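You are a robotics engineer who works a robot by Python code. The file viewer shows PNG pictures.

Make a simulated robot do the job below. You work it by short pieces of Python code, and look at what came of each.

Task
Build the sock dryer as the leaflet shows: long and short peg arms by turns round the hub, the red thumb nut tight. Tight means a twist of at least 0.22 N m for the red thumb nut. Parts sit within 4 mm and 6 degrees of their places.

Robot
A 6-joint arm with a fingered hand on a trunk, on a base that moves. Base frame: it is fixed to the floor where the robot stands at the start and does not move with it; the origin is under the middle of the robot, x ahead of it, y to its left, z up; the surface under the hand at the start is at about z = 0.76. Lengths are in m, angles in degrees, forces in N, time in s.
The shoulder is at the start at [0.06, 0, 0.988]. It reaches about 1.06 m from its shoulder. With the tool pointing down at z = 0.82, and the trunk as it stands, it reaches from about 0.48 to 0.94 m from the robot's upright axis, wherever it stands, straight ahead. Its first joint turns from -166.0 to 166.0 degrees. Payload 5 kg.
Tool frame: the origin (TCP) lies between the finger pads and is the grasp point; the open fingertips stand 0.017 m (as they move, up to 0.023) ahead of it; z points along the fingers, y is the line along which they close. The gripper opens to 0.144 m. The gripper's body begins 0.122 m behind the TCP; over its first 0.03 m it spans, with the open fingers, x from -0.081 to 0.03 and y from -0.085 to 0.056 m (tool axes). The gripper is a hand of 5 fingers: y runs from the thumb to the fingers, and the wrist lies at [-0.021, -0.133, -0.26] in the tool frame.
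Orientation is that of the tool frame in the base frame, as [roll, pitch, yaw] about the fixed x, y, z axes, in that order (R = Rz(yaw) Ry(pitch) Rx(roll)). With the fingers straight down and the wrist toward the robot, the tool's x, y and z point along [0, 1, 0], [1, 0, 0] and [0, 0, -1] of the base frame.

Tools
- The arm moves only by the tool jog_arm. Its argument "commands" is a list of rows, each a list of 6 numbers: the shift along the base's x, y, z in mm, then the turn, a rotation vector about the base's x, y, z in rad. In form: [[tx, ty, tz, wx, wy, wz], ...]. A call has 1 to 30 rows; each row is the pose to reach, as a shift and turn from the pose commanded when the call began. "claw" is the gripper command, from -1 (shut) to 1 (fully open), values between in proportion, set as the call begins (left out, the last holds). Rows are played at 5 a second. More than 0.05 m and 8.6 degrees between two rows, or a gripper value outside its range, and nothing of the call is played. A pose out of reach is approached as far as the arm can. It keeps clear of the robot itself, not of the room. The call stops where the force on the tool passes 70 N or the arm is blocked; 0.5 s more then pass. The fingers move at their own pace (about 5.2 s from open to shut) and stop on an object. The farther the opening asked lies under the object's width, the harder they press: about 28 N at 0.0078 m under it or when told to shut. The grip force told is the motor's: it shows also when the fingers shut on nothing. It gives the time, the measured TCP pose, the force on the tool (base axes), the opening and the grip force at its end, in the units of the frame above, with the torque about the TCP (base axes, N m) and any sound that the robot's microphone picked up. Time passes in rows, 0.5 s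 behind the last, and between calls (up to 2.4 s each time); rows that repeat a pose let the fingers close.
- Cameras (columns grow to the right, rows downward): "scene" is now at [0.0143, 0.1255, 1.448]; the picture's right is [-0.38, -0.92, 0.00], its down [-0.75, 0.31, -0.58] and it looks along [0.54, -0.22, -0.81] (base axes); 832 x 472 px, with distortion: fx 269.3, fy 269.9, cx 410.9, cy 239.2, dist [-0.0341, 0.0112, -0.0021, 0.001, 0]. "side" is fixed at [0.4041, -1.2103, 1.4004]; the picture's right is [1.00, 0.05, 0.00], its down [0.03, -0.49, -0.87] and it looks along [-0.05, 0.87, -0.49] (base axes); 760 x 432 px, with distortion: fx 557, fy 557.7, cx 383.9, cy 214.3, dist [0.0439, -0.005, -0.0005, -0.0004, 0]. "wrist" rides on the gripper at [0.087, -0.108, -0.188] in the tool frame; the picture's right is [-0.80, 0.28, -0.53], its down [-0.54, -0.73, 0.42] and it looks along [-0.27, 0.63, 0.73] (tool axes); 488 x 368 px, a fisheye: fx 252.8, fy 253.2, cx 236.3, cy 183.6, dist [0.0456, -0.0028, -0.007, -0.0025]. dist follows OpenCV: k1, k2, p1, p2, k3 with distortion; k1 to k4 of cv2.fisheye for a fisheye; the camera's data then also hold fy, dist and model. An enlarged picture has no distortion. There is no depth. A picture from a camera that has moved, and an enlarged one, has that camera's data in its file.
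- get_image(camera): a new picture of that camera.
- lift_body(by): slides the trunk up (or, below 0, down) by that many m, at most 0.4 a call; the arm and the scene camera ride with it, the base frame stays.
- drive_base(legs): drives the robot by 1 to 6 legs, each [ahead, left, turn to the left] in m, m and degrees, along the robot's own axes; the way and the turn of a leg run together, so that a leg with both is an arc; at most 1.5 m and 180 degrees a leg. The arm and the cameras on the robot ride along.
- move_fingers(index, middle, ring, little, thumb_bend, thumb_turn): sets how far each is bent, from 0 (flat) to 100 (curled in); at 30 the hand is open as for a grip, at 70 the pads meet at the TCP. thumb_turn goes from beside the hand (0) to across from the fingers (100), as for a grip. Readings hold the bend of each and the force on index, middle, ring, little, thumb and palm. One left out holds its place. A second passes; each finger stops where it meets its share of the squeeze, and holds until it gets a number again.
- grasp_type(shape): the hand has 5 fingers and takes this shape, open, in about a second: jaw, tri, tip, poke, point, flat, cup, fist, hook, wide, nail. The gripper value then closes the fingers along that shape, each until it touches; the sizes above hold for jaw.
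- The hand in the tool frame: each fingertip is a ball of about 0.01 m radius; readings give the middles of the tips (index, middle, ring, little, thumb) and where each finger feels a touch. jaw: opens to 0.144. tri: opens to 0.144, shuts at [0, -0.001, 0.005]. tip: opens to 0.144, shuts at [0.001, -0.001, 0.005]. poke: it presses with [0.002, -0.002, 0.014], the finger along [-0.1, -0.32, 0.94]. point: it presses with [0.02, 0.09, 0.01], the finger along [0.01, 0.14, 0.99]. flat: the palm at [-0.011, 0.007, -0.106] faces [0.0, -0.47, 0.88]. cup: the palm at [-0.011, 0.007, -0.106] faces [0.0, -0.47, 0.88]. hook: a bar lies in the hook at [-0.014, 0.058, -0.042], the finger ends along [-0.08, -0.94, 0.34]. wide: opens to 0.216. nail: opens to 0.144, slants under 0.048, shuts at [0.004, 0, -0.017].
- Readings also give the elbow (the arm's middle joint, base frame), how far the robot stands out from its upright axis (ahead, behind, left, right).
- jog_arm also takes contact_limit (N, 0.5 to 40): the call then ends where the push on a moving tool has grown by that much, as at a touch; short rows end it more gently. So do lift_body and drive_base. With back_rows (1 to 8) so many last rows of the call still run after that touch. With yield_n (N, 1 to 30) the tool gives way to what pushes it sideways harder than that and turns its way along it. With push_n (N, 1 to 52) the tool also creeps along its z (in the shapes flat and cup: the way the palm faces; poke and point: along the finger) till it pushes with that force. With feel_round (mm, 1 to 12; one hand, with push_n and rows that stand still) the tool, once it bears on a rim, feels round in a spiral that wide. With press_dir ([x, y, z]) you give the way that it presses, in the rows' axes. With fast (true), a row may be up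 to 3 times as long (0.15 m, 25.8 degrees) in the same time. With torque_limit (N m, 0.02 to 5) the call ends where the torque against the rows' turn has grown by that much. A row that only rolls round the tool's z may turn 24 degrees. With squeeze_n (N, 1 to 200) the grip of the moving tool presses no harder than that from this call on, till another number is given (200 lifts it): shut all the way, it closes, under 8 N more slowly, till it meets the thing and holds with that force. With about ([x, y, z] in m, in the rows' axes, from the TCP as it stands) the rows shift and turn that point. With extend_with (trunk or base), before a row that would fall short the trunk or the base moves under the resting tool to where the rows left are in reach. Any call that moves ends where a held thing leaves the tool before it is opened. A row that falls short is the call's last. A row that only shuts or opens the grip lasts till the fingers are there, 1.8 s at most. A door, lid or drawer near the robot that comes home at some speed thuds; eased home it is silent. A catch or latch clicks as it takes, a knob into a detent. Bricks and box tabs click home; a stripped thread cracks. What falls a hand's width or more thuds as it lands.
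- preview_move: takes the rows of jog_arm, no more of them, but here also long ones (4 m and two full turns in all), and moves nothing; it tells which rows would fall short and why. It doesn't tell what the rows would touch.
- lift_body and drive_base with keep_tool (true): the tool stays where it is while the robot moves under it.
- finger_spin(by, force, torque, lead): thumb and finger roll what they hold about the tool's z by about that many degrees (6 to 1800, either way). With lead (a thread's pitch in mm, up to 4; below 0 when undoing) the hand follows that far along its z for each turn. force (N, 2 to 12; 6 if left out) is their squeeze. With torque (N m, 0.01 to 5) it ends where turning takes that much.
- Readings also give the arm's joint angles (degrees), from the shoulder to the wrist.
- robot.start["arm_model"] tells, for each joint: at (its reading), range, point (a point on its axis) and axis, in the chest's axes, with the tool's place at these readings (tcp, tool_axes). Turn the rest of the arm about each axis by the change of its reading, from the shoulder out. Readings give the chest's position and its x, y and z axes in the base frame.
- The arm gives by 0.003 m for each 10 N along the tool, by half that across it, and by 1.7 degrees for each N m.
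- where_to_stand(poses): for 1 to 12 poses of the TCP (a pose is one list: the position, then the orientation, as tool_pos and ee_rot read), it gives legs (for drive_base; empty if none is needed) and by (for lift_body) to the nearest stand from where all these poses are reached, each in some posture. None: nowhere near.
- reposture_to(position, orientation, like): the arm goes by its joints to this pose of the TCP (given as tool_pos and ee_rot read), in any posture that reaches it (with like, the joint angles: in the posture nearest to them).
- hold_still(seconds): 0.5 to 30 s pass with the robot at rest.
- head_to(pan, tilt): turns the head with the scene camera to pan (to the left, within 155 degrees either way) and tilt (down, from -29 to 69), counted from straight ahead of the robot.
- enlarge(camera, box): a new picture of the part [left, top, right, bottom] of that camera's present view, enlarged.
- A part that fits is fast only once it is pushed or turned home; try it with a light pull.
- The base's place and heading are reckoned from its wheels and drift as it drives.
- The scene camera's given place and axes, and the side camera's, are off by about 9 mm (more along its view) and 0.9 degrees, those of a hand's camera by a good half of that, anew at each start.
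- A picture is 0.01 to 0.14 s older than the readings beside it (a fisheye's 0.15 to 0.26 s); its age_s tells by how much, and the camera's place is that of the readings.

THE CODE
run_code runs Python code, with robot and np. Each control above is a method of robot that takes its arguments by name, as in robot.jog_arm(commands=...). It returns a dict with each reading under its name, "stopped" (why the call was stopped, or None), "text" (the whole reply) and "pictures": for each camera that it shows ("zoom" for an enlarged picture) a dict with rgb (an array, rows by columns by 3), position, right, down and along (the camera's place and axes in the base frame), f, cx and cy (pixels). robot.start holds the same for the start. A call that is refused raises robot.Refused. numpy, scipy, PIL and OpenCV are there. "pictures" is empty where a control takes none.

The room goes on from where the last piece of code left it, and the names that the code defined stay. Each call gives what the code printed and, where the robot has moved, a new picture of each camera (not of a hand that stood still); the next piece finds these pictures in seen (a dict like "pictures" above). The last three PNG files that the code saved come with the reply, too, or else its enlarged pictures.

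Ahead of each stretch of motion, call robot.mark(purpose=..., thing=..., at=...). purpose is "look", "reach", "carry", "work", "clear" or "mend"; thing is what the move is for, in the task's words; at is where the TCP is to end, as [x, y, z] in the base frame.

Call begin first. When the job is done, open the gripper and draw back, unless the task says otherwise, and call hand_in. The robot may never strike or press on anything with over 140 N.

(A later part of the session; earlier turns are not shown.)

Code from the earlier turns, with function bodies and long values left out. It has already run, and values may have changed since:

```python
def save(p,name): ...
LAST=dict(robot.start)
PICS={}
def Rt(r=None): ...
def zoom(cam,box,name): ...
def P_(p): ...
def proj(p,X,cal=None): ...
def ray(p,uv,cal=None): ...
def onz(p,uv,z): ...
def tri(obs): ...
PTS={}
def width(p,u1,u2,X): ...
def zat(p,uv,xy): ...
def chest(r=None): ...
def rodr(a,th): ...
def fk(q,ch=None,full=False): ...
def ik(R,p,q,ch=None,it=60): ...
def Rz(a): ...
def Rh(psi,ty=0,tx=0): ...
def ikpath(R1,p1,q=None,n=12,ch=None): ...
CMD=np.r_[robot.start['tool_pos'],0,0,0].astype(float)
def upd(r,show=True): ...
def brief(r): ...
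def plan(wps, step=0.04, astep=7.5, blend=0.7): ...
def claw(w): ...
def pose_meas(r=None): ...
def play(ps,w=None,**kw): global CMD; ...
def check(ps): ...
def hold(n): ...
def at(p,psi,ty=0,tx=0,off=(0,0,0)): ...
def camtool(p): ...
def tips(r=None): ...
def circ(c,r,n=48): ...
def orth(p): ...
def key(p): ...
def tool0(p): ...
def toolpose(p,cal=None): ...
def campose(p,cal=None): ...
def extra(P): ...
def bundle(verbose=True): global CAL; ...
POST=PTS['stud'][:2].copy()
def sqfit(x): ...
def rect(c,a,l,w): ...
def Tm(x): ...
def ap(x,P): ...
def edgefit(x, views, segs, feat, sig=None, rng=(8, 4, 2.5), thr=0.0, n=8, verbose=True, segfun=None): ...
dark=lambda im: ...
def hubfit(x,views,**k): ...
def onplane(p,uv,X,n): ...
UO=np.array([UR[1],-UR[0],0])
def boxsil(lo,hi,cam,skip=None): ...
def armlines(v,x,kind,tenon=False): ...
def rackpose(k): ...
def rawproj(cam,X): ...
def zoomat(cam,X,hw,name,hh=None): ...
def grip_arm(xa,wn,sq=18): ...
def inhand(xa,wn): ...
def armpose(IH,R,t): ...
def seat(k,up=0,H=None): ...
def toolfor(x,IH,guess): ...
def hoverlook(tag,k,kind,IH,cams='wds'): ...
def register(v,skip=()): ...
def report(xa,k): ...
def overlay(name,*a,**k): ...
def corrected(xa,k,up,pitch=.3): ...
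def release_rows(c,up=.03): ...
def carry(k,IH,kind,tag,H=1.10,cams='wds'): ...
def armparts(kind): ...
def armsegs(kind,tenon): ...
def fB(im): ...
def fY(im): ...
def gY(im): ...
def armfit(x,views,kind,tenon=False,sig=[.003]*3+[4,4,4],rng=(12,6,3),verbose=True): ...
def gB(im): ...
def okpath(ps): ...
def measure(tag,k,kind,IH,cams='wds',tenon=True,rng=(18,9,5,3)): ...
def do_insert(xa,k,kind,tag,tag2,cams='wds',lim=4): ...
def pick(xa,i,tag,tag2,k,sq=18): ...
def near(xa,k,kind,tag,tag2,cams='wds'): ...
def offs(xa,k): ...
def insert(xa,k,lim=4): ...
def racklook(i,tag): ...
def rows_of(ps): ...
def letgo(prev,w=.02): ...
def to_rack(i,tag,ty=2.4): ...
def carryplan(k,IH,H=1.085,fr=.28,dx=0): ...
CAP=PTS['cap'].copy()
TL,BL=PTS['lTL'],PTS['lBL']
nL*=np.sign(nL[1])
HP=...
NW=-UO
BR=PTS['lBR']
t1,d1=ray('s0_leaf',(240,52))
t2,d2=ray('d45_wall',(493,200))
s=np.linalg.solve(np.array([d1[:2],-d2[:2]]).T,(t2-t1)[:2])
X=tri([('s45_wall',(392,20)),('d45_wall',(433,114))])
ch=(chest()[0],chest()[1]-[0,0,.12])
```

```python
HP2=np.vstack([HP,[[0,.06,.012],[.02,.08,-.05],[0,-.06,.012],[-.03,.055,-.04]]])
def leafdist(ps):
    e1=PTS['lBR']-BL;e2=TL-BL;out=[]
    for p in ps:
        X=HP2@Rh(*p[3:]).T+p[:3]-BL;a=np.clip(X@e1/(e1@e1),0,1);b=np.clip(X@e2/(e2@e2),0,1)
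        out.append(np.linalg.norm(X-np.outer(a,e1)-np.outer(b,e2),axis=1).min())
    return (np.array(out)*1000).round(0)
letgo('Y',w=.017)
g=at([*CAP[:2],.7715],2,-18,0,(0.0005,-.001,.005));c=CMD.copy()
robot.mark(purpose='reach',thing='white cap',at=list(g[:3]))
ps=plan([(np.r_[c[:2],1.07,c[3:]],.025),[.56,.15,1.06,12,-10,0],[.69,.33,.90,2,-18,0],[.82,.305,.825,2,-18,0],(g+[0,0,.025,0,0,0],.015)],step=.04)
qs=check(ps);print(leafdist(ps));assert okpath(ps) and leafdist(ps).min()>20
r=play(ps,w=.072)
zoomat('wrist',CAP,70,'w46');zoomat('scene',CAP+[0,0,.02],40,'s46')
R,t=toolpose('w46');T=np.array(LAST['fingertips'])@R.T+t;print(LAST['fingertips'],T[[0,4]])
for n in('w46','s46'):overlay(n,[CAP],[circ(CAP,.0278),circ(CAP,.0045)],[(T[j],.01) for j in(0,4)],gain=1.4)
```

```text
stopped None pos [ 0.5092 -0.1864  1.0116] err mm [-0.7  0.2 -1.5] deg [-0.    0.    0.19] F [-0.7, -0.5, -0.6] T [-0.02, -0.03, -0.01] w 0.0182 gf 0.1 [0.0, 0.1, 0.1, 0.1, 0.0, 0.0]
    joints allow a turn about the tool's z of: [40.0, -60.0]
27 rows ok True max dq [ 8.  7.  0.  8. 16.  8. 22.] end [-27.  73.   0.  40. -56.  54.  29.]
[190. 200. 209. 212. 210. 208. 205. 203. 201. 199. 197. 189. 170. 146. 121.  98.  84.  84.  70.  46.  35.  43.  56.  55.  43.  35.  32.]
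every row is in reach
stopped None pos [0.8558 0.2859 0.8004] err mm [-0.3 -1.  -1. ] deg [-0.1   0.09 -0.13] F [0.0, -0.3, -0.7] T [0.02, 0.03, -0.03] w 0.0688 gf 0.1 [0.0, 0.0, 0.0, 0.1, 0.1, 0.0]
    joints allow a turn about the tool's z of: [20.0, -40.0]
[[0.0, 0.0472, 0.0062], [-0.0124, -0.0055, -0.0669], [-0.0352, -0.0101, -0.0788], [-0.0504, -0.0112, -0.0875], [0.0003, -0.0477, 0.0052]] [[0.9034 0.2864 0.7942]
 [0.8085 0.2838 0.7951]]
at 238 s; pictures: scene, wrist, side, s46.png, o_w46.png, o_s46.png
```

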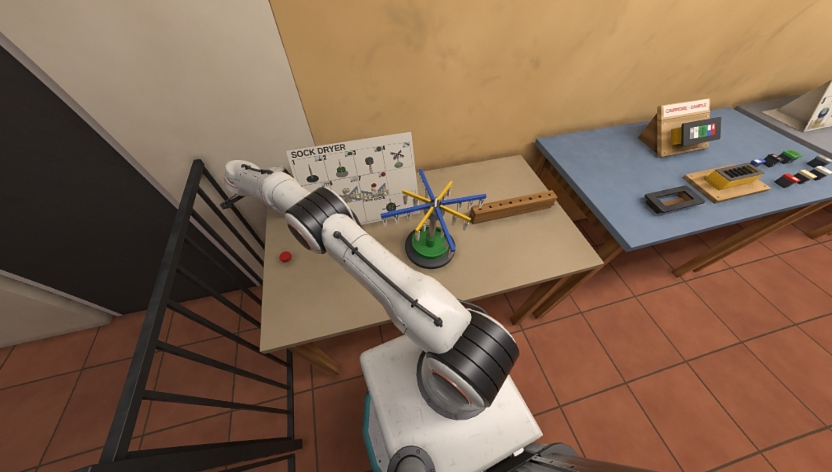

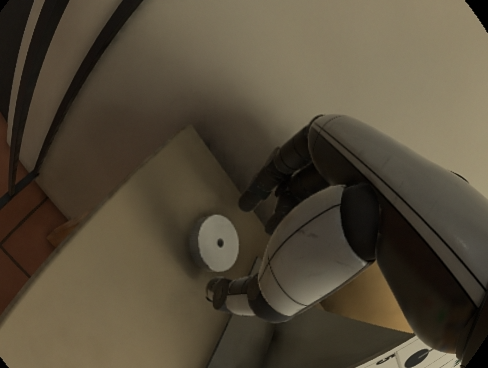

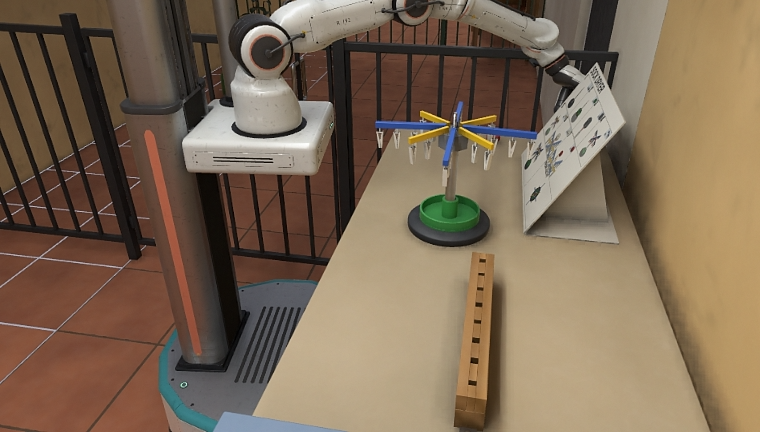

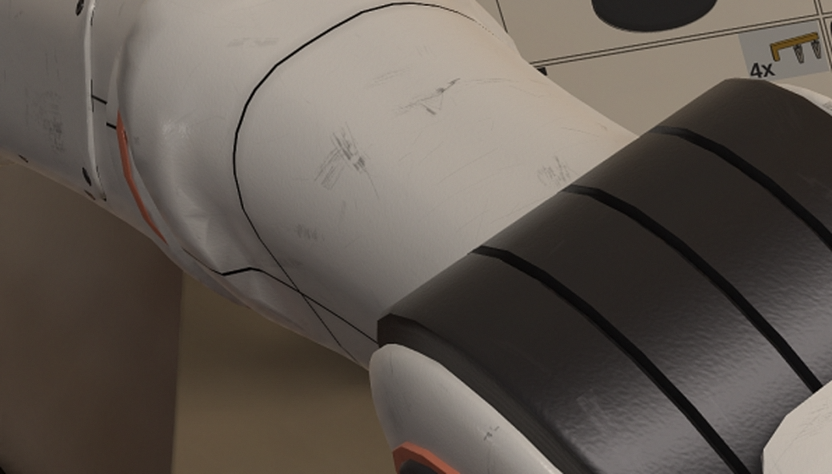

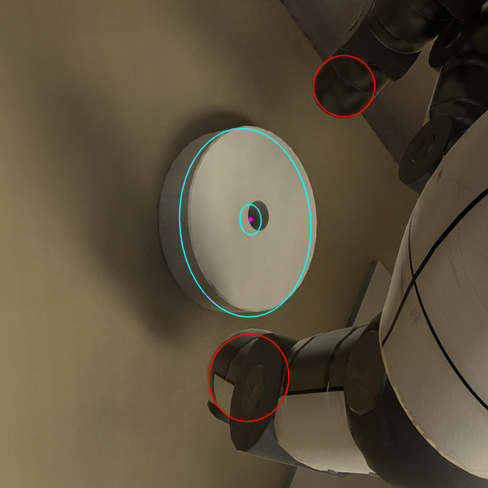

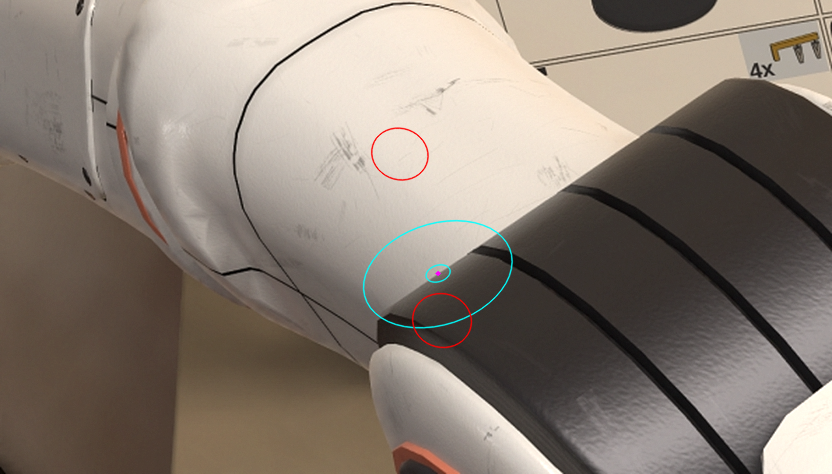

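```python
zoomat('side',np.r_[POST,.985],88,'d46');zoomat('scene',np.r_[POST,.97],75,'s46b');zoomat('scene',np.r_[POST,1.0],30,'s46c');zoomat('side',np.r_[POST,1.0],35,'d46c')
ARMS={}
for k in range(8):
    kind='BY'[k%2];x=seat(k);x[4]=2.2
    ARMS[k]=armfit(x,['d46','s46b'],kind,False,sig=[.001]*3+[1,2,3],rng=(10,6,3),verbose=False);print(k,((ARMS[k]-seat(k))*[1000,1000,1000,1,1,1]).round(1))
for n in('d46','s46b'):overlay(n,[],sum([armlines(n,ARMS[k],'BY'[k%2]) for k in range(8)],[]),gain=1.3)
X=tri([('s0_cap',(334,217)),('s45_cap',(418,237)),('w2_cap',(227,228)),('w46',(258,215))]);X2=onz('w46',(258,215),.775);print(X,X2)
R,t=toolpose('w46');mid=t+R@[.0002,0,.0055];d=np.r_[X2[:2],.768]-mid;print(d)
c=CMD.copy()
r=play([np.r_[c[:2]+d[:2]*a,c[2]+d[2]*b,c[3:]] for a,b in((.7,.15),(1,.35),(1,.55),(1,.68),(1,.76),(1,.81),(1,.85),(1,.88),(1,.91),(1,.94),(1,.97),(1,1))],contact_limit=2.5)
zoomat('wrist',CAP,70,'w47')
R,t=toolpose('w47');T=np.array(LAST['fingertips'])@R.T+t;print(T[[0,4]])
overlay('w47',[X2],[circ(X2,.0278),circ(X2,.0045)],[(T[j],.01) for j in(0,4)],gain=1.4)
```

```text
0 [ 0.  -0.5  0.6 -1.4  2.  -0.3]
1 [ 0.6 -0.2  0.9 -0.1  2.  -0.3]
2 [-0.2  0.8  1.2 -0.6  2.2 -0.3]
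3 [-1.2  1.1  0.  -1.1  1.9 -0.2]
4 [-1.5  0.3  0.5  0.8  2.2 -0.4]
5 [-1.3 -1.3  0.8  0.   2.2 -0.3]
6 [-0.7 -1.   1.6  0.   2.2 -0.4]
7 [-0.2 -0.4  0.4  1.2  2.  -0.2]
[0.8559 0.2855 0.7744] [0.8576 0.2841 0.775 ]
[ 0.0014 -0.0011 -0.0268]
stopped stopped in row 10: the force on the tool changed by as much as was asked; the commanded pose now lies on the row's line, as far along as the tool got pos [0.8572 0.2858 0.7779] err mm [-0.2  0.   3.3] deg [-0.1 -0.  -0.2] F [0.5, -0.2, 2.2] T [0.01, -0.06, -0.03] w 0.0715 gf 0.0 [1.3, 0.0, 0.0, 0.0, 0.1, 0.0]
    touch: [[0.0045, 0.0496, 0.0181], -, -, -, -]
    joints allow a turn about the tool's z of: [20.0, -40.0]
    stopped in row 10: the force on the tool changed by as much as was asked; the commanded pose now lies on the row's line, as far along as the tool got
[[0.9038 0.2854 0.7714]
 [0.8095 0.2831 0.7737]]
at 240 s; pictures: scene, wrist, side, o_s46b.png, w47.png, o_w47.png
```

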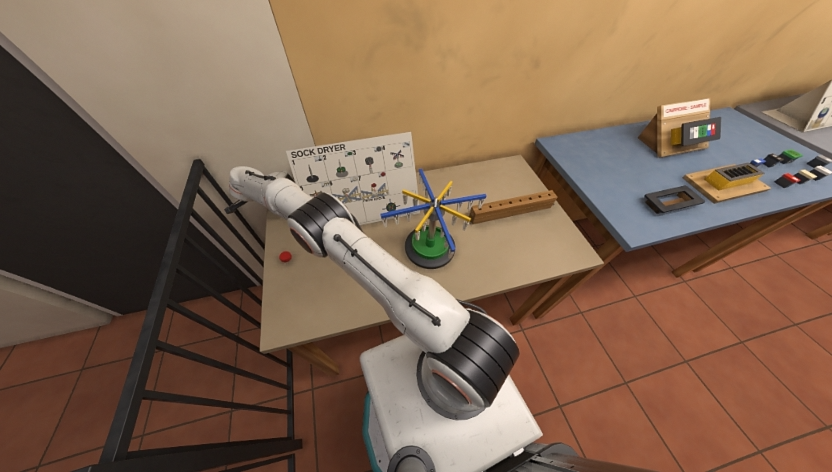

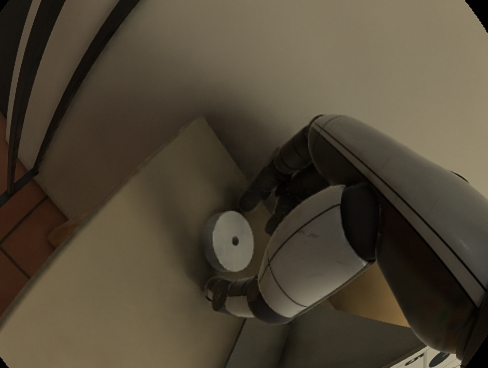

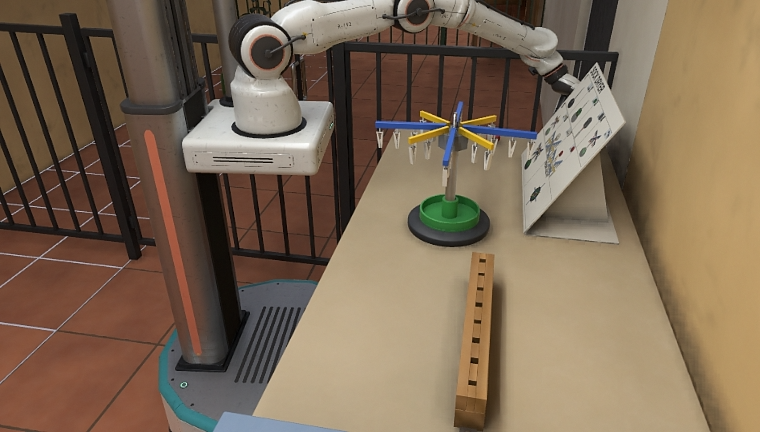

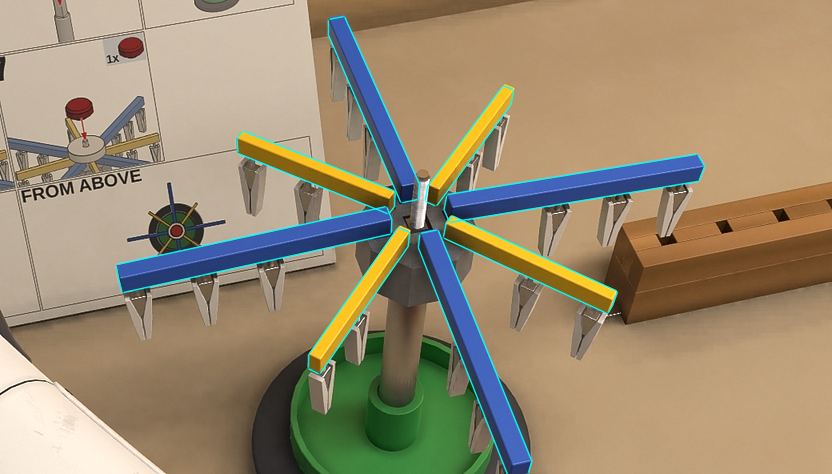

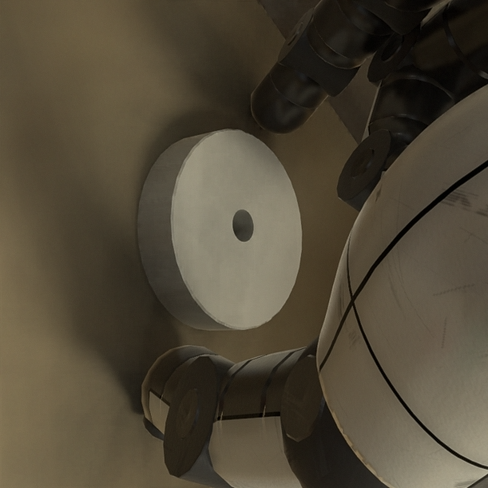

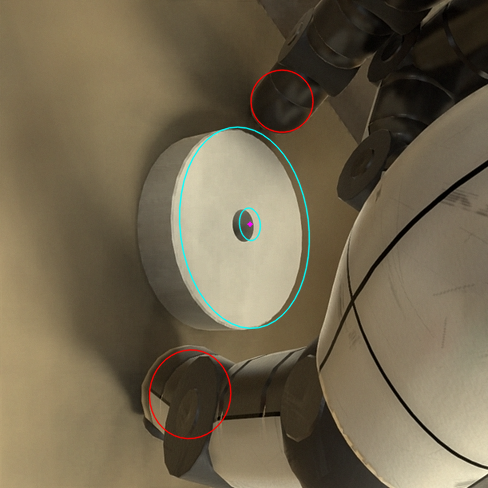

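```python
R,t=toolpose('w47');zt=(t+R@[0.0045,0.0496,0.0181])[2];X2=onz('w47',(243,225),zt+.014);mid=t+R@[.0005,0,.005];d=X2-mid;print(zt,X2,d)
c=CMD.copy();g=c.copy();g[:2]+=d[:2];g[5]-=1.7;g[2]-=.0012
r=play([c+(g-c)*.6,g],contact_limit=5)
r=play(hold(5),w=0,squeeze_n=9);print(r['fingertips'])
zoomat('wrist',X2,70,'w48')
R,t=toolpose('w48');T=np.array(LAST['fingertips'])@R.T+t;print(T[[0,4]])
overlay('w48',[X2],[circ(X2,.0278),circ(X2,.0045)],[(T[j],.01) for j in(0,4)],gain=1.4)
```

```text
0.7586534866536823 [0.8574 0.2842 0.7727] [ 0.0008 -0.0005  0.0003]
stopped None pos [0.857  0.2863 0.7789] err mm [-1.   1.   2.2] deg [-0.11  0.28 -0.19] F [-1.2, 1.8, 5.2] T [0.01, 0.26, -0.06] w 0.0714 gf 0.1 [0.0, 0.0, 0.1, 0.1, 4.5, 0.0]
    touch: [-, -, -, -, [0.0052, -0.0535, 0.0169]]
    joints allow a turn about the tool's z of: [20.0, -50.0]
stopped None pos [0.8579 0.2854 0.7776] err mm [-0.1  0.1  0.9] deg [-0.22  0.47 -0.26] F [-2.6, -0.3, 3.4] T [-0.03, 0.21, -0.01] w 0.0473 gf 9.2 [7.7, 0.0, 0.1, 0.0, 11.9, 0.0]
    mean force: [-1.41, 0.3, 4.17]
    touch: [[-0.0003, 0.0241, 0.006], -, -, -, [0.0006, -0.0345, 0.0093]]
    joints allow a turn about the tool's z of: [20.0, -50.0]
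[[0.0001, 0.0307, 0.0061], [-0.0123, -0.0039, -0.0829], [-0.0357, -0.0068, -0.0931], [-0.0526, -0.0077, -0.0999], [-0.0023, -0.0389, 0.0045]]
[[0.8886 0.2849 0.7721]
 [0.8191 0.2804 0.7729]]
at 244 s; pictures: scene, wrist, side, w48.png, o_w48.png
```

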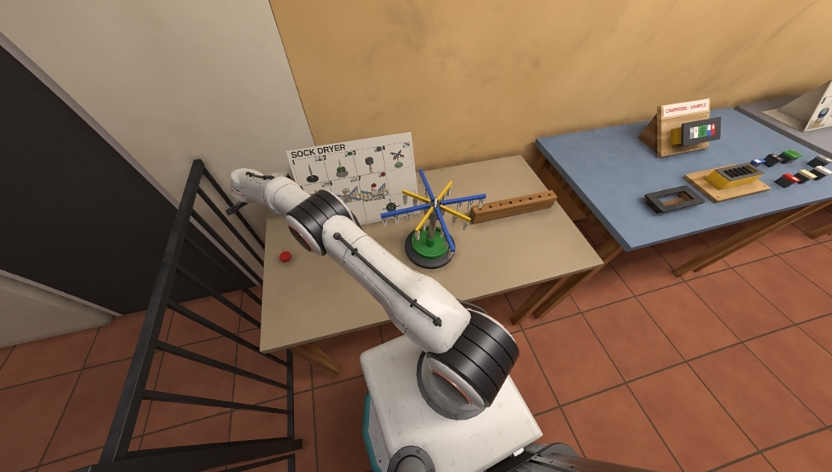

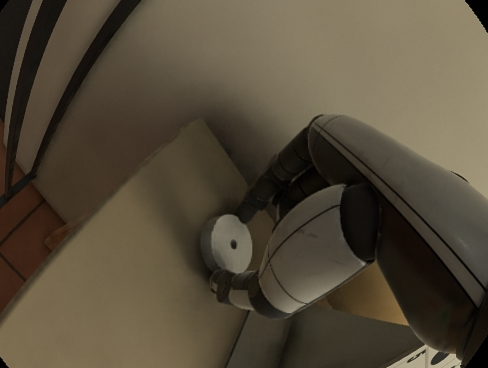

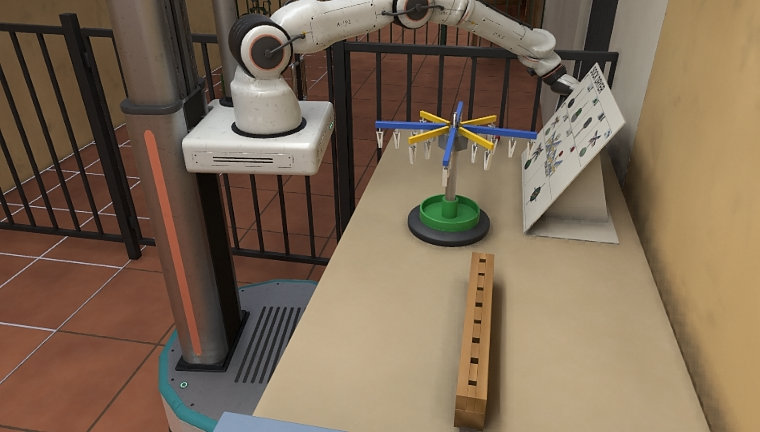

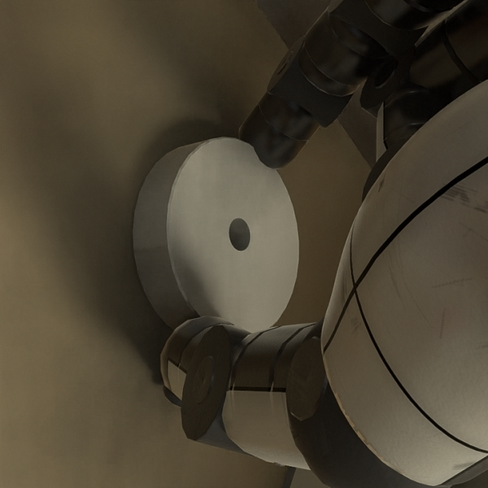

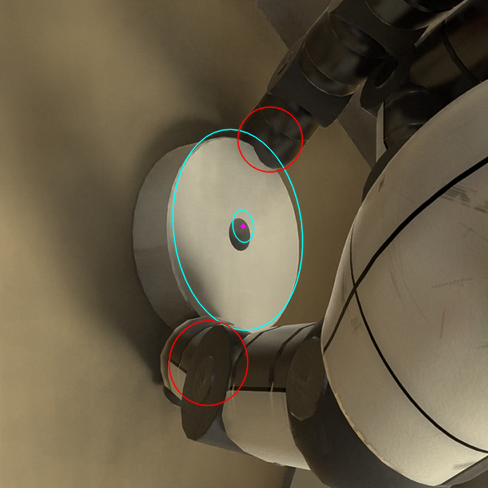

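```python
robot.mark(purpose='carry',thing='white cap',at=[*POST,1.012])
c=CMD.copy();BOXC=[165,170,305,310]
zoom('wrist',BOXC,'w48b')
r=play([c+[0,0,dz,0,0,0] for dz in(.002,.006,.012)]);print(r['fingertips'])
zoom('wrist',BOXC,'w49')
save(np.clip(np.hstack([PICS[n]['rgb'] for n in('w48b','w49')])*1.7,0,255).astype(np.uint8),'a.png')
```

```text
stopped None pos [0.8585 0.2847 0.7894] err mm [ 0.5 -0.6  0.7] deg [-0.3   0.09 -0.23] F [0.2, 0.6, -0.8] T [-0.01, 0.02, -0.03] w 0.047 gf 8.6 [8.6, 0.2, 0.1, 0.0, 8.7, 0.0]
    touch: [[-0.0007, 0.0243, 0.006], -, -, -, [0.0009, -0.0299, 0.0038]]
    joints allow a turn about the tool's z of: [20.0, -50.0]
[[0.0001, 0.0307, 0.0061], [-0.0123, -0.0039, -0.0829], [-0.035, -0.0056, -0.0931], [-0.0526, -0.0077, -0.0999], [-0.0013, -0.039, 0.0042]]
at 245 s; pictures: scene, wrist, side, w48b.png, w49.png, a.png
```

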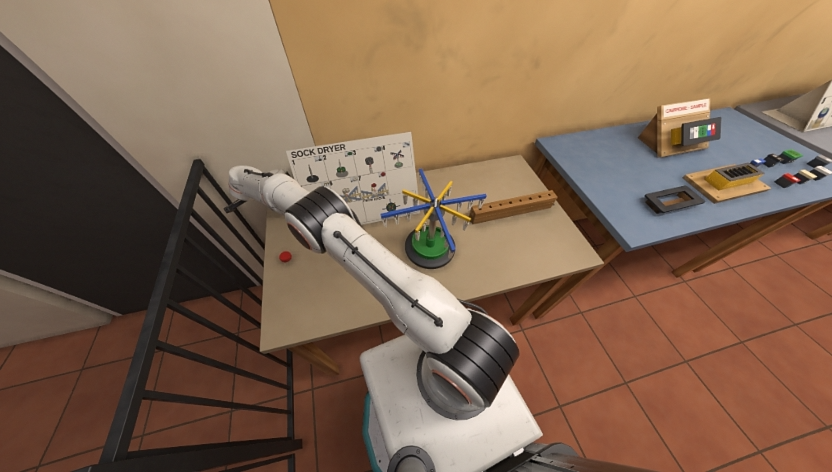

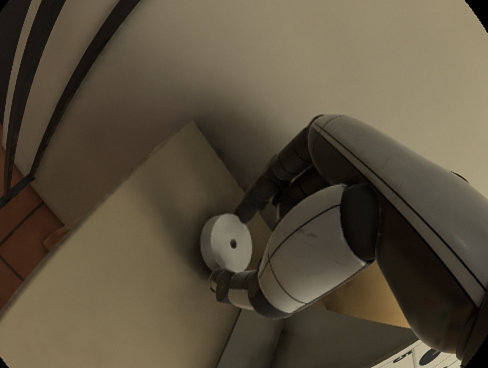

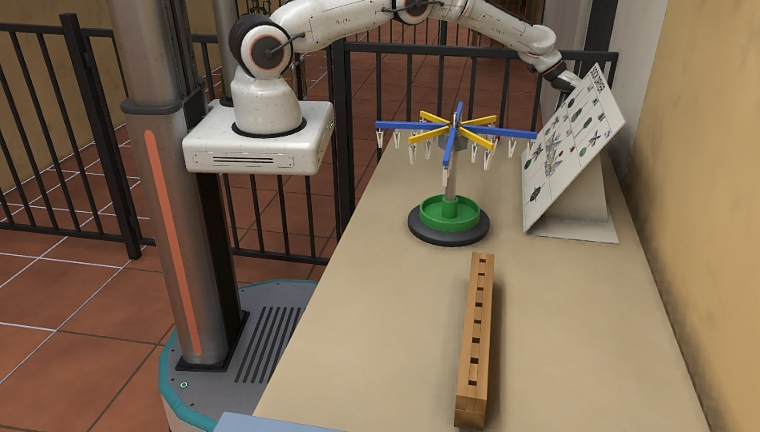

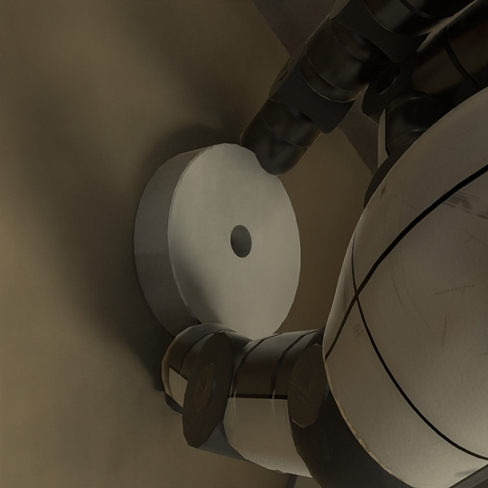

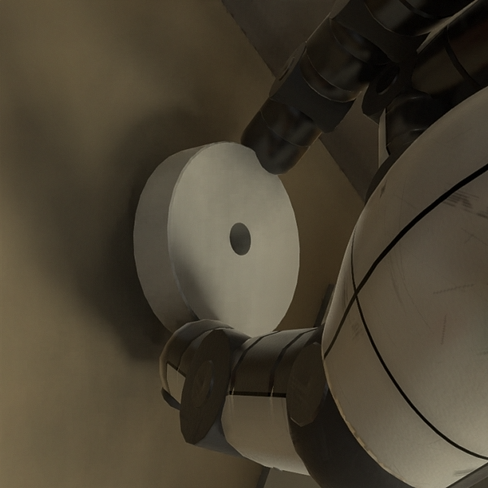

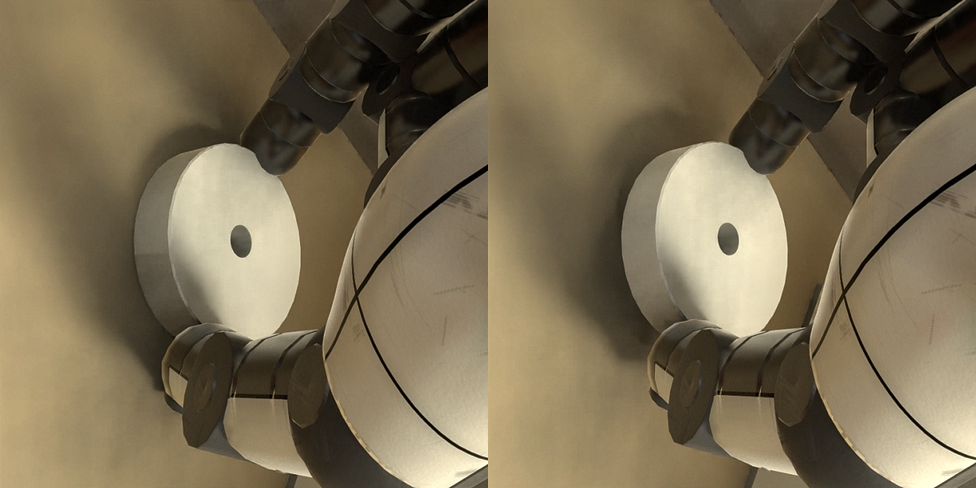

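```python
R,t=toolpose('w48b');Xc=onz('w48b',(240.5,240),zt+.014);CAP_IH=(R.T@Rz(0),R.T@(Xc-t));print(CAP_IH[1])
STUD=np.array([.4774,-.1438,1.0175])
h=toolfor(np.r_[STUD+[0,0,.014+.007],0,0,46],CAP_IH,[48,-18,0]);print(h)
c=CMD.copy();o=c[3:]
ps=plan([([.82,.305,.805,*o],.018),([.72,.33,.83,*o],.025)]);print(leafdist(ps));assert leafdist(ps).min()>20
r=play(ps);f=np.array(r['fingertips']);print(f[0],f[4]);assert np.linalg.norm(f[0]-f[4])>.068
ps=plan([[.64,.29,.93,8,o[1],o[2]],[.53,.08,1.075,28,o[1],o[2]],h+[0,.02,.03,0,0,0],(h,.012)],step=.033)
qs=check(ps);print(leafdist(ps));assert okpath(ps) and leafdist(ps).min()>20
r=play(ps);print(r['fingertips'])
zoom('wrist',BOXC,'w50');zoomat('side',np.r_[POST,1.015],45,'d50');zoomat('scene',np.r_[POST,1.015],35,'s50')
xc=armpose(CAP_IH,*toolpose('w50'));print(xc)
def caplines(x):return [ap(x,circ([0,0,0],.0272)),ap(x,circ([0,0,0],.0045)),ap(x,circ([0,0,-.014],.0275))]
for n in('w50','d50','s50'):overlay(n,[STUD],caplines(xc),gain=1.2)
```

```text
[ 0.0005 -0.0033  0.0046]
[  0.4788  -0.1408   1.0431  47.9334 -18.1297  -1.2096]
[31. 40. 54. 58. 48. 46. 42. 41. 43.]
stopped None pos [0.7203 0.3308 0.8309] err mm [0.3 0.8 0.9] deg [-0.3   0.09 -0.23] F [0.3, -0.3, -0.2] T [-0.04, 0.01, 0.05] w 0.0483 gf 9.1 [9.2, 0.1, 0.1, 0.0, 9.3, 0.0]
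    touch: [[-0.0003, 0.0241, 0.0057], -, -, -, [-0.0021, -0.0298, 0.0036]]
    joints allow a turn about the tool's z of: [60.0, -30.0]
[0.002  0.0307 0.0048] [-0.0013 -0.039   0.0042]
24 rows ok True max dq [ 7.  6.  0.  6. 15.  7. 22.] end [  36.  -11.    0.  130.   34.   59. -136.]
[ 42.  49.  68.  83.  92. 100. 112. 129. 146. 163. 181. 198. 215. 227. 233. 238. 243. 248. 252. 255. 252. 247. 243. 241.]
every row is in reach
stopped None pos [ 0.4794 -0.1408  1.0438] err mm [ 0.6 -0.   0.7] deg [-0.06  0.09 -0.07] F [0.1, 0.7, -0.2] T [0.0, -0.03, -0.01] w 0.0486 gf 8.3 [9.4, 0.1, 0.0, 0.0, 9.3, 0.1]
    touch: [[0.0, 0.024, 0.0054], -, -, -, [-0.0007, -0.03, 0.0031]]
    joints allow a turn about the tool's z of: [40.0, -60.0]
[[0.002, 0.0307, 0.0048], [-0.0123, -0.0039, -0.0829], [-0.035, -0.0056, -0.0931], [-0.0526, -0.0077, -0.0999], [-0.0013, -0.039, 0.0042]]
[ 0.4778 -0.1435  1.039   0.0745  0.0478 45.8756]
at 253 s; pictures: scene, wrist, side, o_w50.png, o_d50.png, o_s50.png
```

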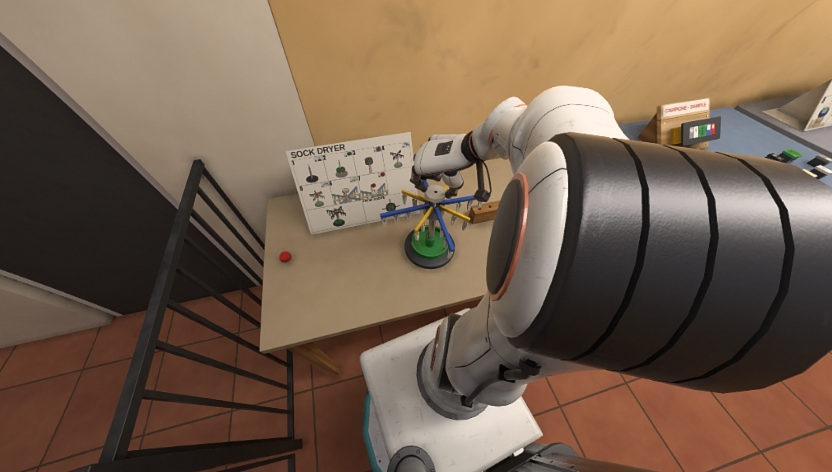

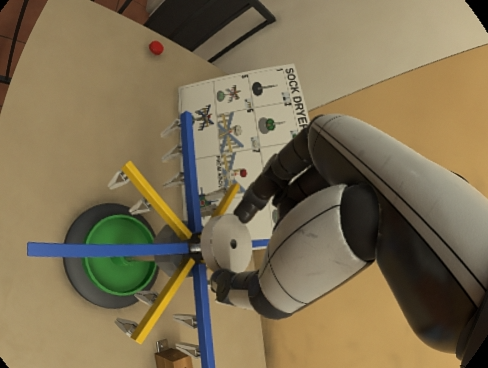

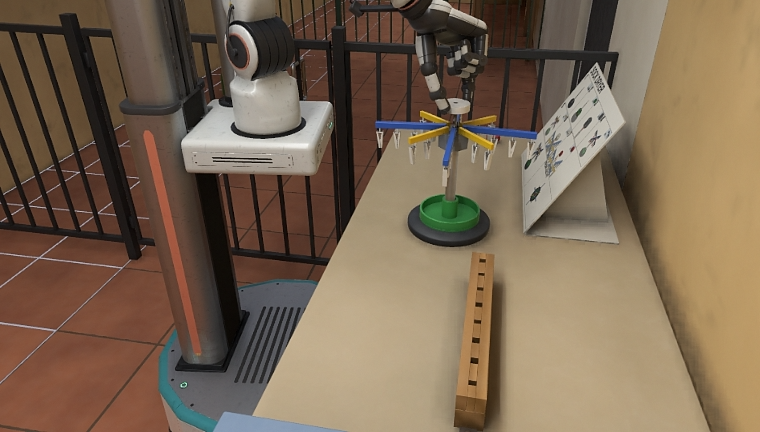

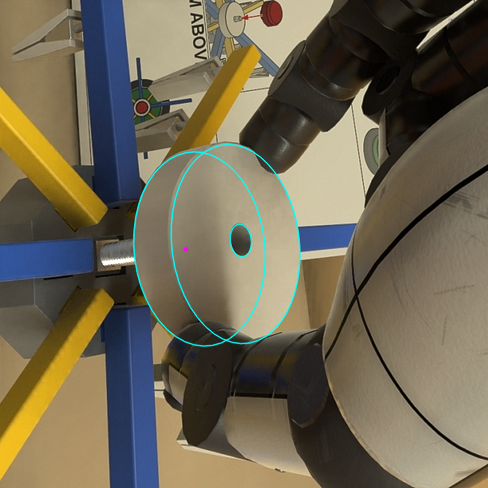

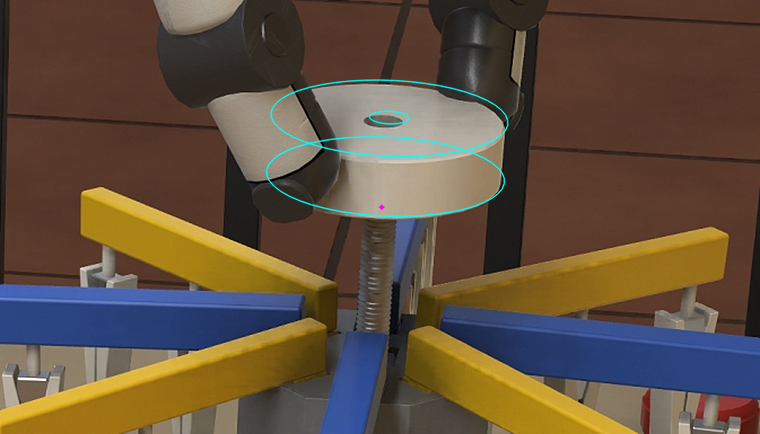

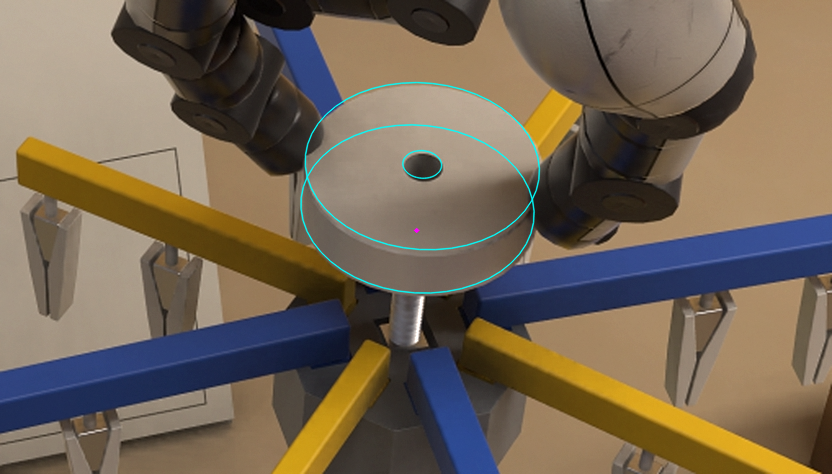

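```python
def vert(obs):
    A=[];b=[]
    for p,uv in obs:
        t,d=ray(p,uv);n=np.array([-d[1],d[0]]);n/=np.linalg.norm(n);A.append(n);b.append(n@t[:2])
    return np.linalg.lstsq(np.array(A),np.array(b),rcond=None)[0]
sx=vert([('d50',(378,240)),('d50',(373.5,320)),('s50',(408,300)),('s50',(404,340))]);cx_=vert([('d50',(385,121)),('s50',(423,167))]);X=tri([('d50',(385,121)),('s50',(423,167))])
d=sx-cx_;print(sx,cx_,X,d)
c=CMD.copy();c[:2]+=d;drop=X[2]-.013-.9932
r=play([c-[0,0,dz,0,0,0] for dz in(.002,.004,.006,.0075,.009,.0105,.013,.017,.021,.025,drop-.003,drop-.001,drop+.001)],contact_limit=3)
print(drop,c[2]-r['tool_pos'][2])
zoom('wrist',BOXC,'w51');zoomat('side',np.r_[POST,1.015],45,'d51');zoomat('scene',np.r_[POST,1.015],35,'s51')
```

```text
[ 0.4773 -0.1437] [ 0.477  -0.1435] [ 0.4772 -0.1437  1.0383] [ 0.0003 -0.0003]
stopped stopped in row 13: the force on the tool changed by as much as was asked; the commanded pose now lies on the row's line, as far along as the tool got pos [ 0.4808 -0.1409  1.0137] err mm [1.7 0.1 3.7] deg [-0.06  0.09 -0.07] F [-1.0, -0.1, 0.6] T [-0.01, 0.01, 0.02] w 0.0494 gf 9.2 [9.4, 0.0, 0.0, 0.0, 9.6, 0.0]
    touch: [[-0.0002, 0.0243, 0.0047], -, -, -, [-0.0007, -0.0299, 0.0044]]
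    joints allow a turn about the tool's z of: [30.0, -60.0]
    stopped in row 13: the force on the tool changed by as much as was asked; the commanded pose now lies on the row's line, as far along as the tool got
0.03209310704199775 0.02942920901868984
at 256 s; pictures: scene, wrist, side, w51.png, d51.png, s51.png
```

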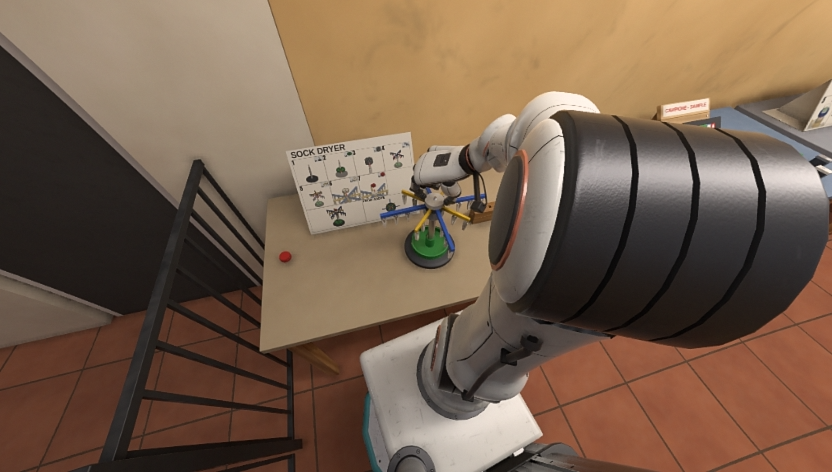

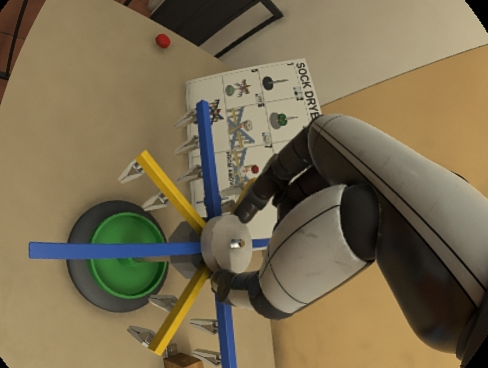

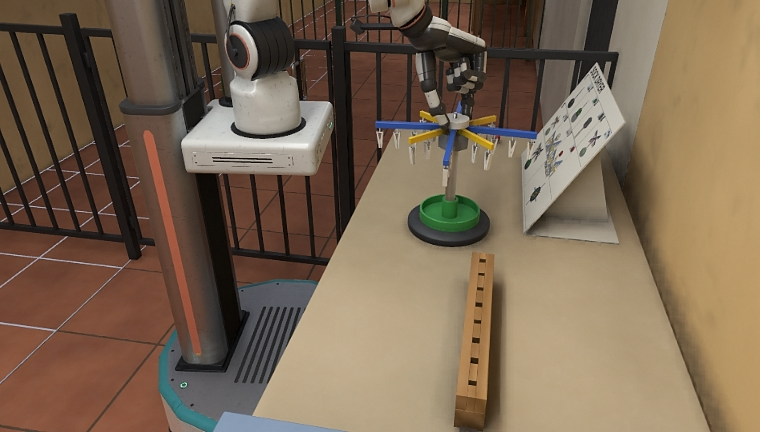

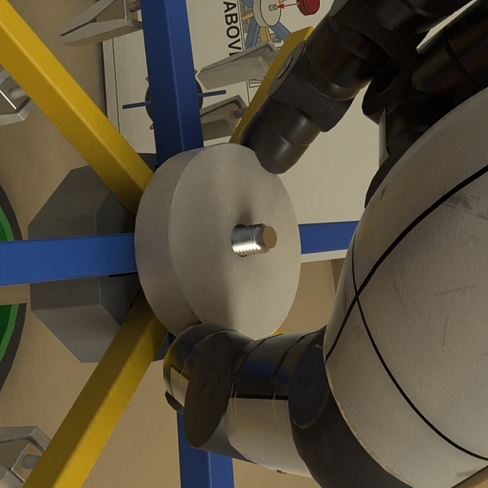

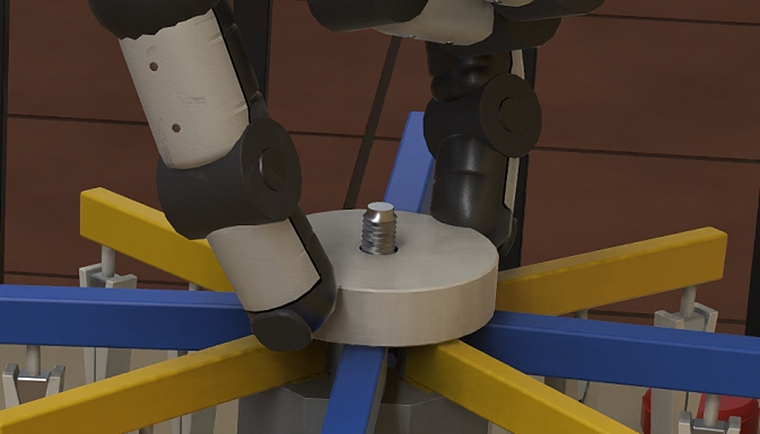

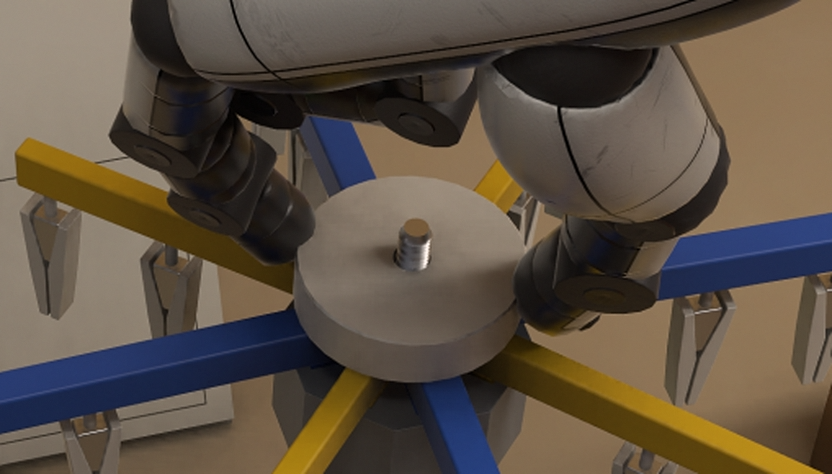

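```python
c=CMD.copy();NUT=PTS['nut'].copy()
robot.mark(purpose='clear',thing='white cap',at=list(c[:3]+[0,0,.03]))
r=play([c,c+[0,0,.001,0,0,0],c+[0,0,.005,0,0,0],c+[0,0,.014,0,0,0],c+[0,0,.028,0,0,0]],w=.064)
g=at([*NUT[:2],.775],62,0,0,(0.0005,-.001,.005))
robot.mark(purpose='reach',thing='red thumb nut',at=list(g[:3]))
ps=plan([(np.r_[c[:2],1.075,c[3:]],.025),[.55,.17,1.05,58,-5,0],g+[-.005,-.01,.12,0,0,0],(g+[0,0,.05,0,0,0],.03),(g+[0,0,.028,0,0,0],.012)],step=.04)
qs=check(ps);print(leafdist(ps));assert okpath(ps) and leafdist(ps).min()>25
r=play(ps,w=.056)
zoomat('wrist',NUT,65,'w52');zoomat('scene',NUT+[0,0,.015],35,'s52');zoomat('side',NUT+[0,0,.015],35,'d52')
R,t=toolpose('w52');T=np.array(LAST['fingertips'])@R.T+t;print(LAST['fingertips'],T[[0,4]])
zoomat('side',np.r_[POST,1.0],35,'d52c')
for n in('w52','s52','d52'):overlay(n,[NUT],[circ(NUT,.0175),circ(NUT-[0,0,.003],.02)],[(T[j],.01) for j in(0,4)],gain=1.4)
```

```text
stopped None pos [ 0.4788 -0.1407  1.0397] err mm [-2.   0.2 -2. ] deg [-0.12  0.02 -0.07] F [0.7, 0.2, -0.5] T [0.03, 0.03, 0.01] w 0.063 gf 0.0 [0.0, 0.0, 0.0, 0.1, 0.0, 0.1]
    joints allow a turn about the tool's z of: [40.0, -60.0]
22 rows ok True max dq [6. 5. 0. 4. 4. 3. 6.] end [ -22.   41.    0.   97.   57.   30. -103.]
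[242. 249. 252. 249. 244. 238. 232. 225. 219. 212. 200. 182. 162. 142. 128. 123. 121. 117. 113. 110. 108. 107.]
every row is in reach
stopped None pos [0.6245 0.3382 0.8064] err mm [-1.6 -0.6 -1.6] deg [-0.18 -0.13 -0.  ] F [-0.4, 0.3, -0.4] T [-0.01, 0.02, 0.0] w 0.0548 gf 0.0 [0.0, 0.1, 0.0, 0.1, 0.0, 0.1]
    joints allow a turn about the tool's z of: [30.0, -90.0]
[[0.0, 0.0389, 0.0062], [-0.0135, -0.005, -0.0667], [-0.0346, -0.0097, -0.0779], [-0.0521, -0.0107, -0.0881], [0.0004, -0.039, 0.0046]] [[0.6419 0.373  0.8   ]
 [0.6049 0.3045 0.8017]]
at 264 s; pictures: scene, wrist, side, o_w52.png, o_s52.png, o_d52.png
```

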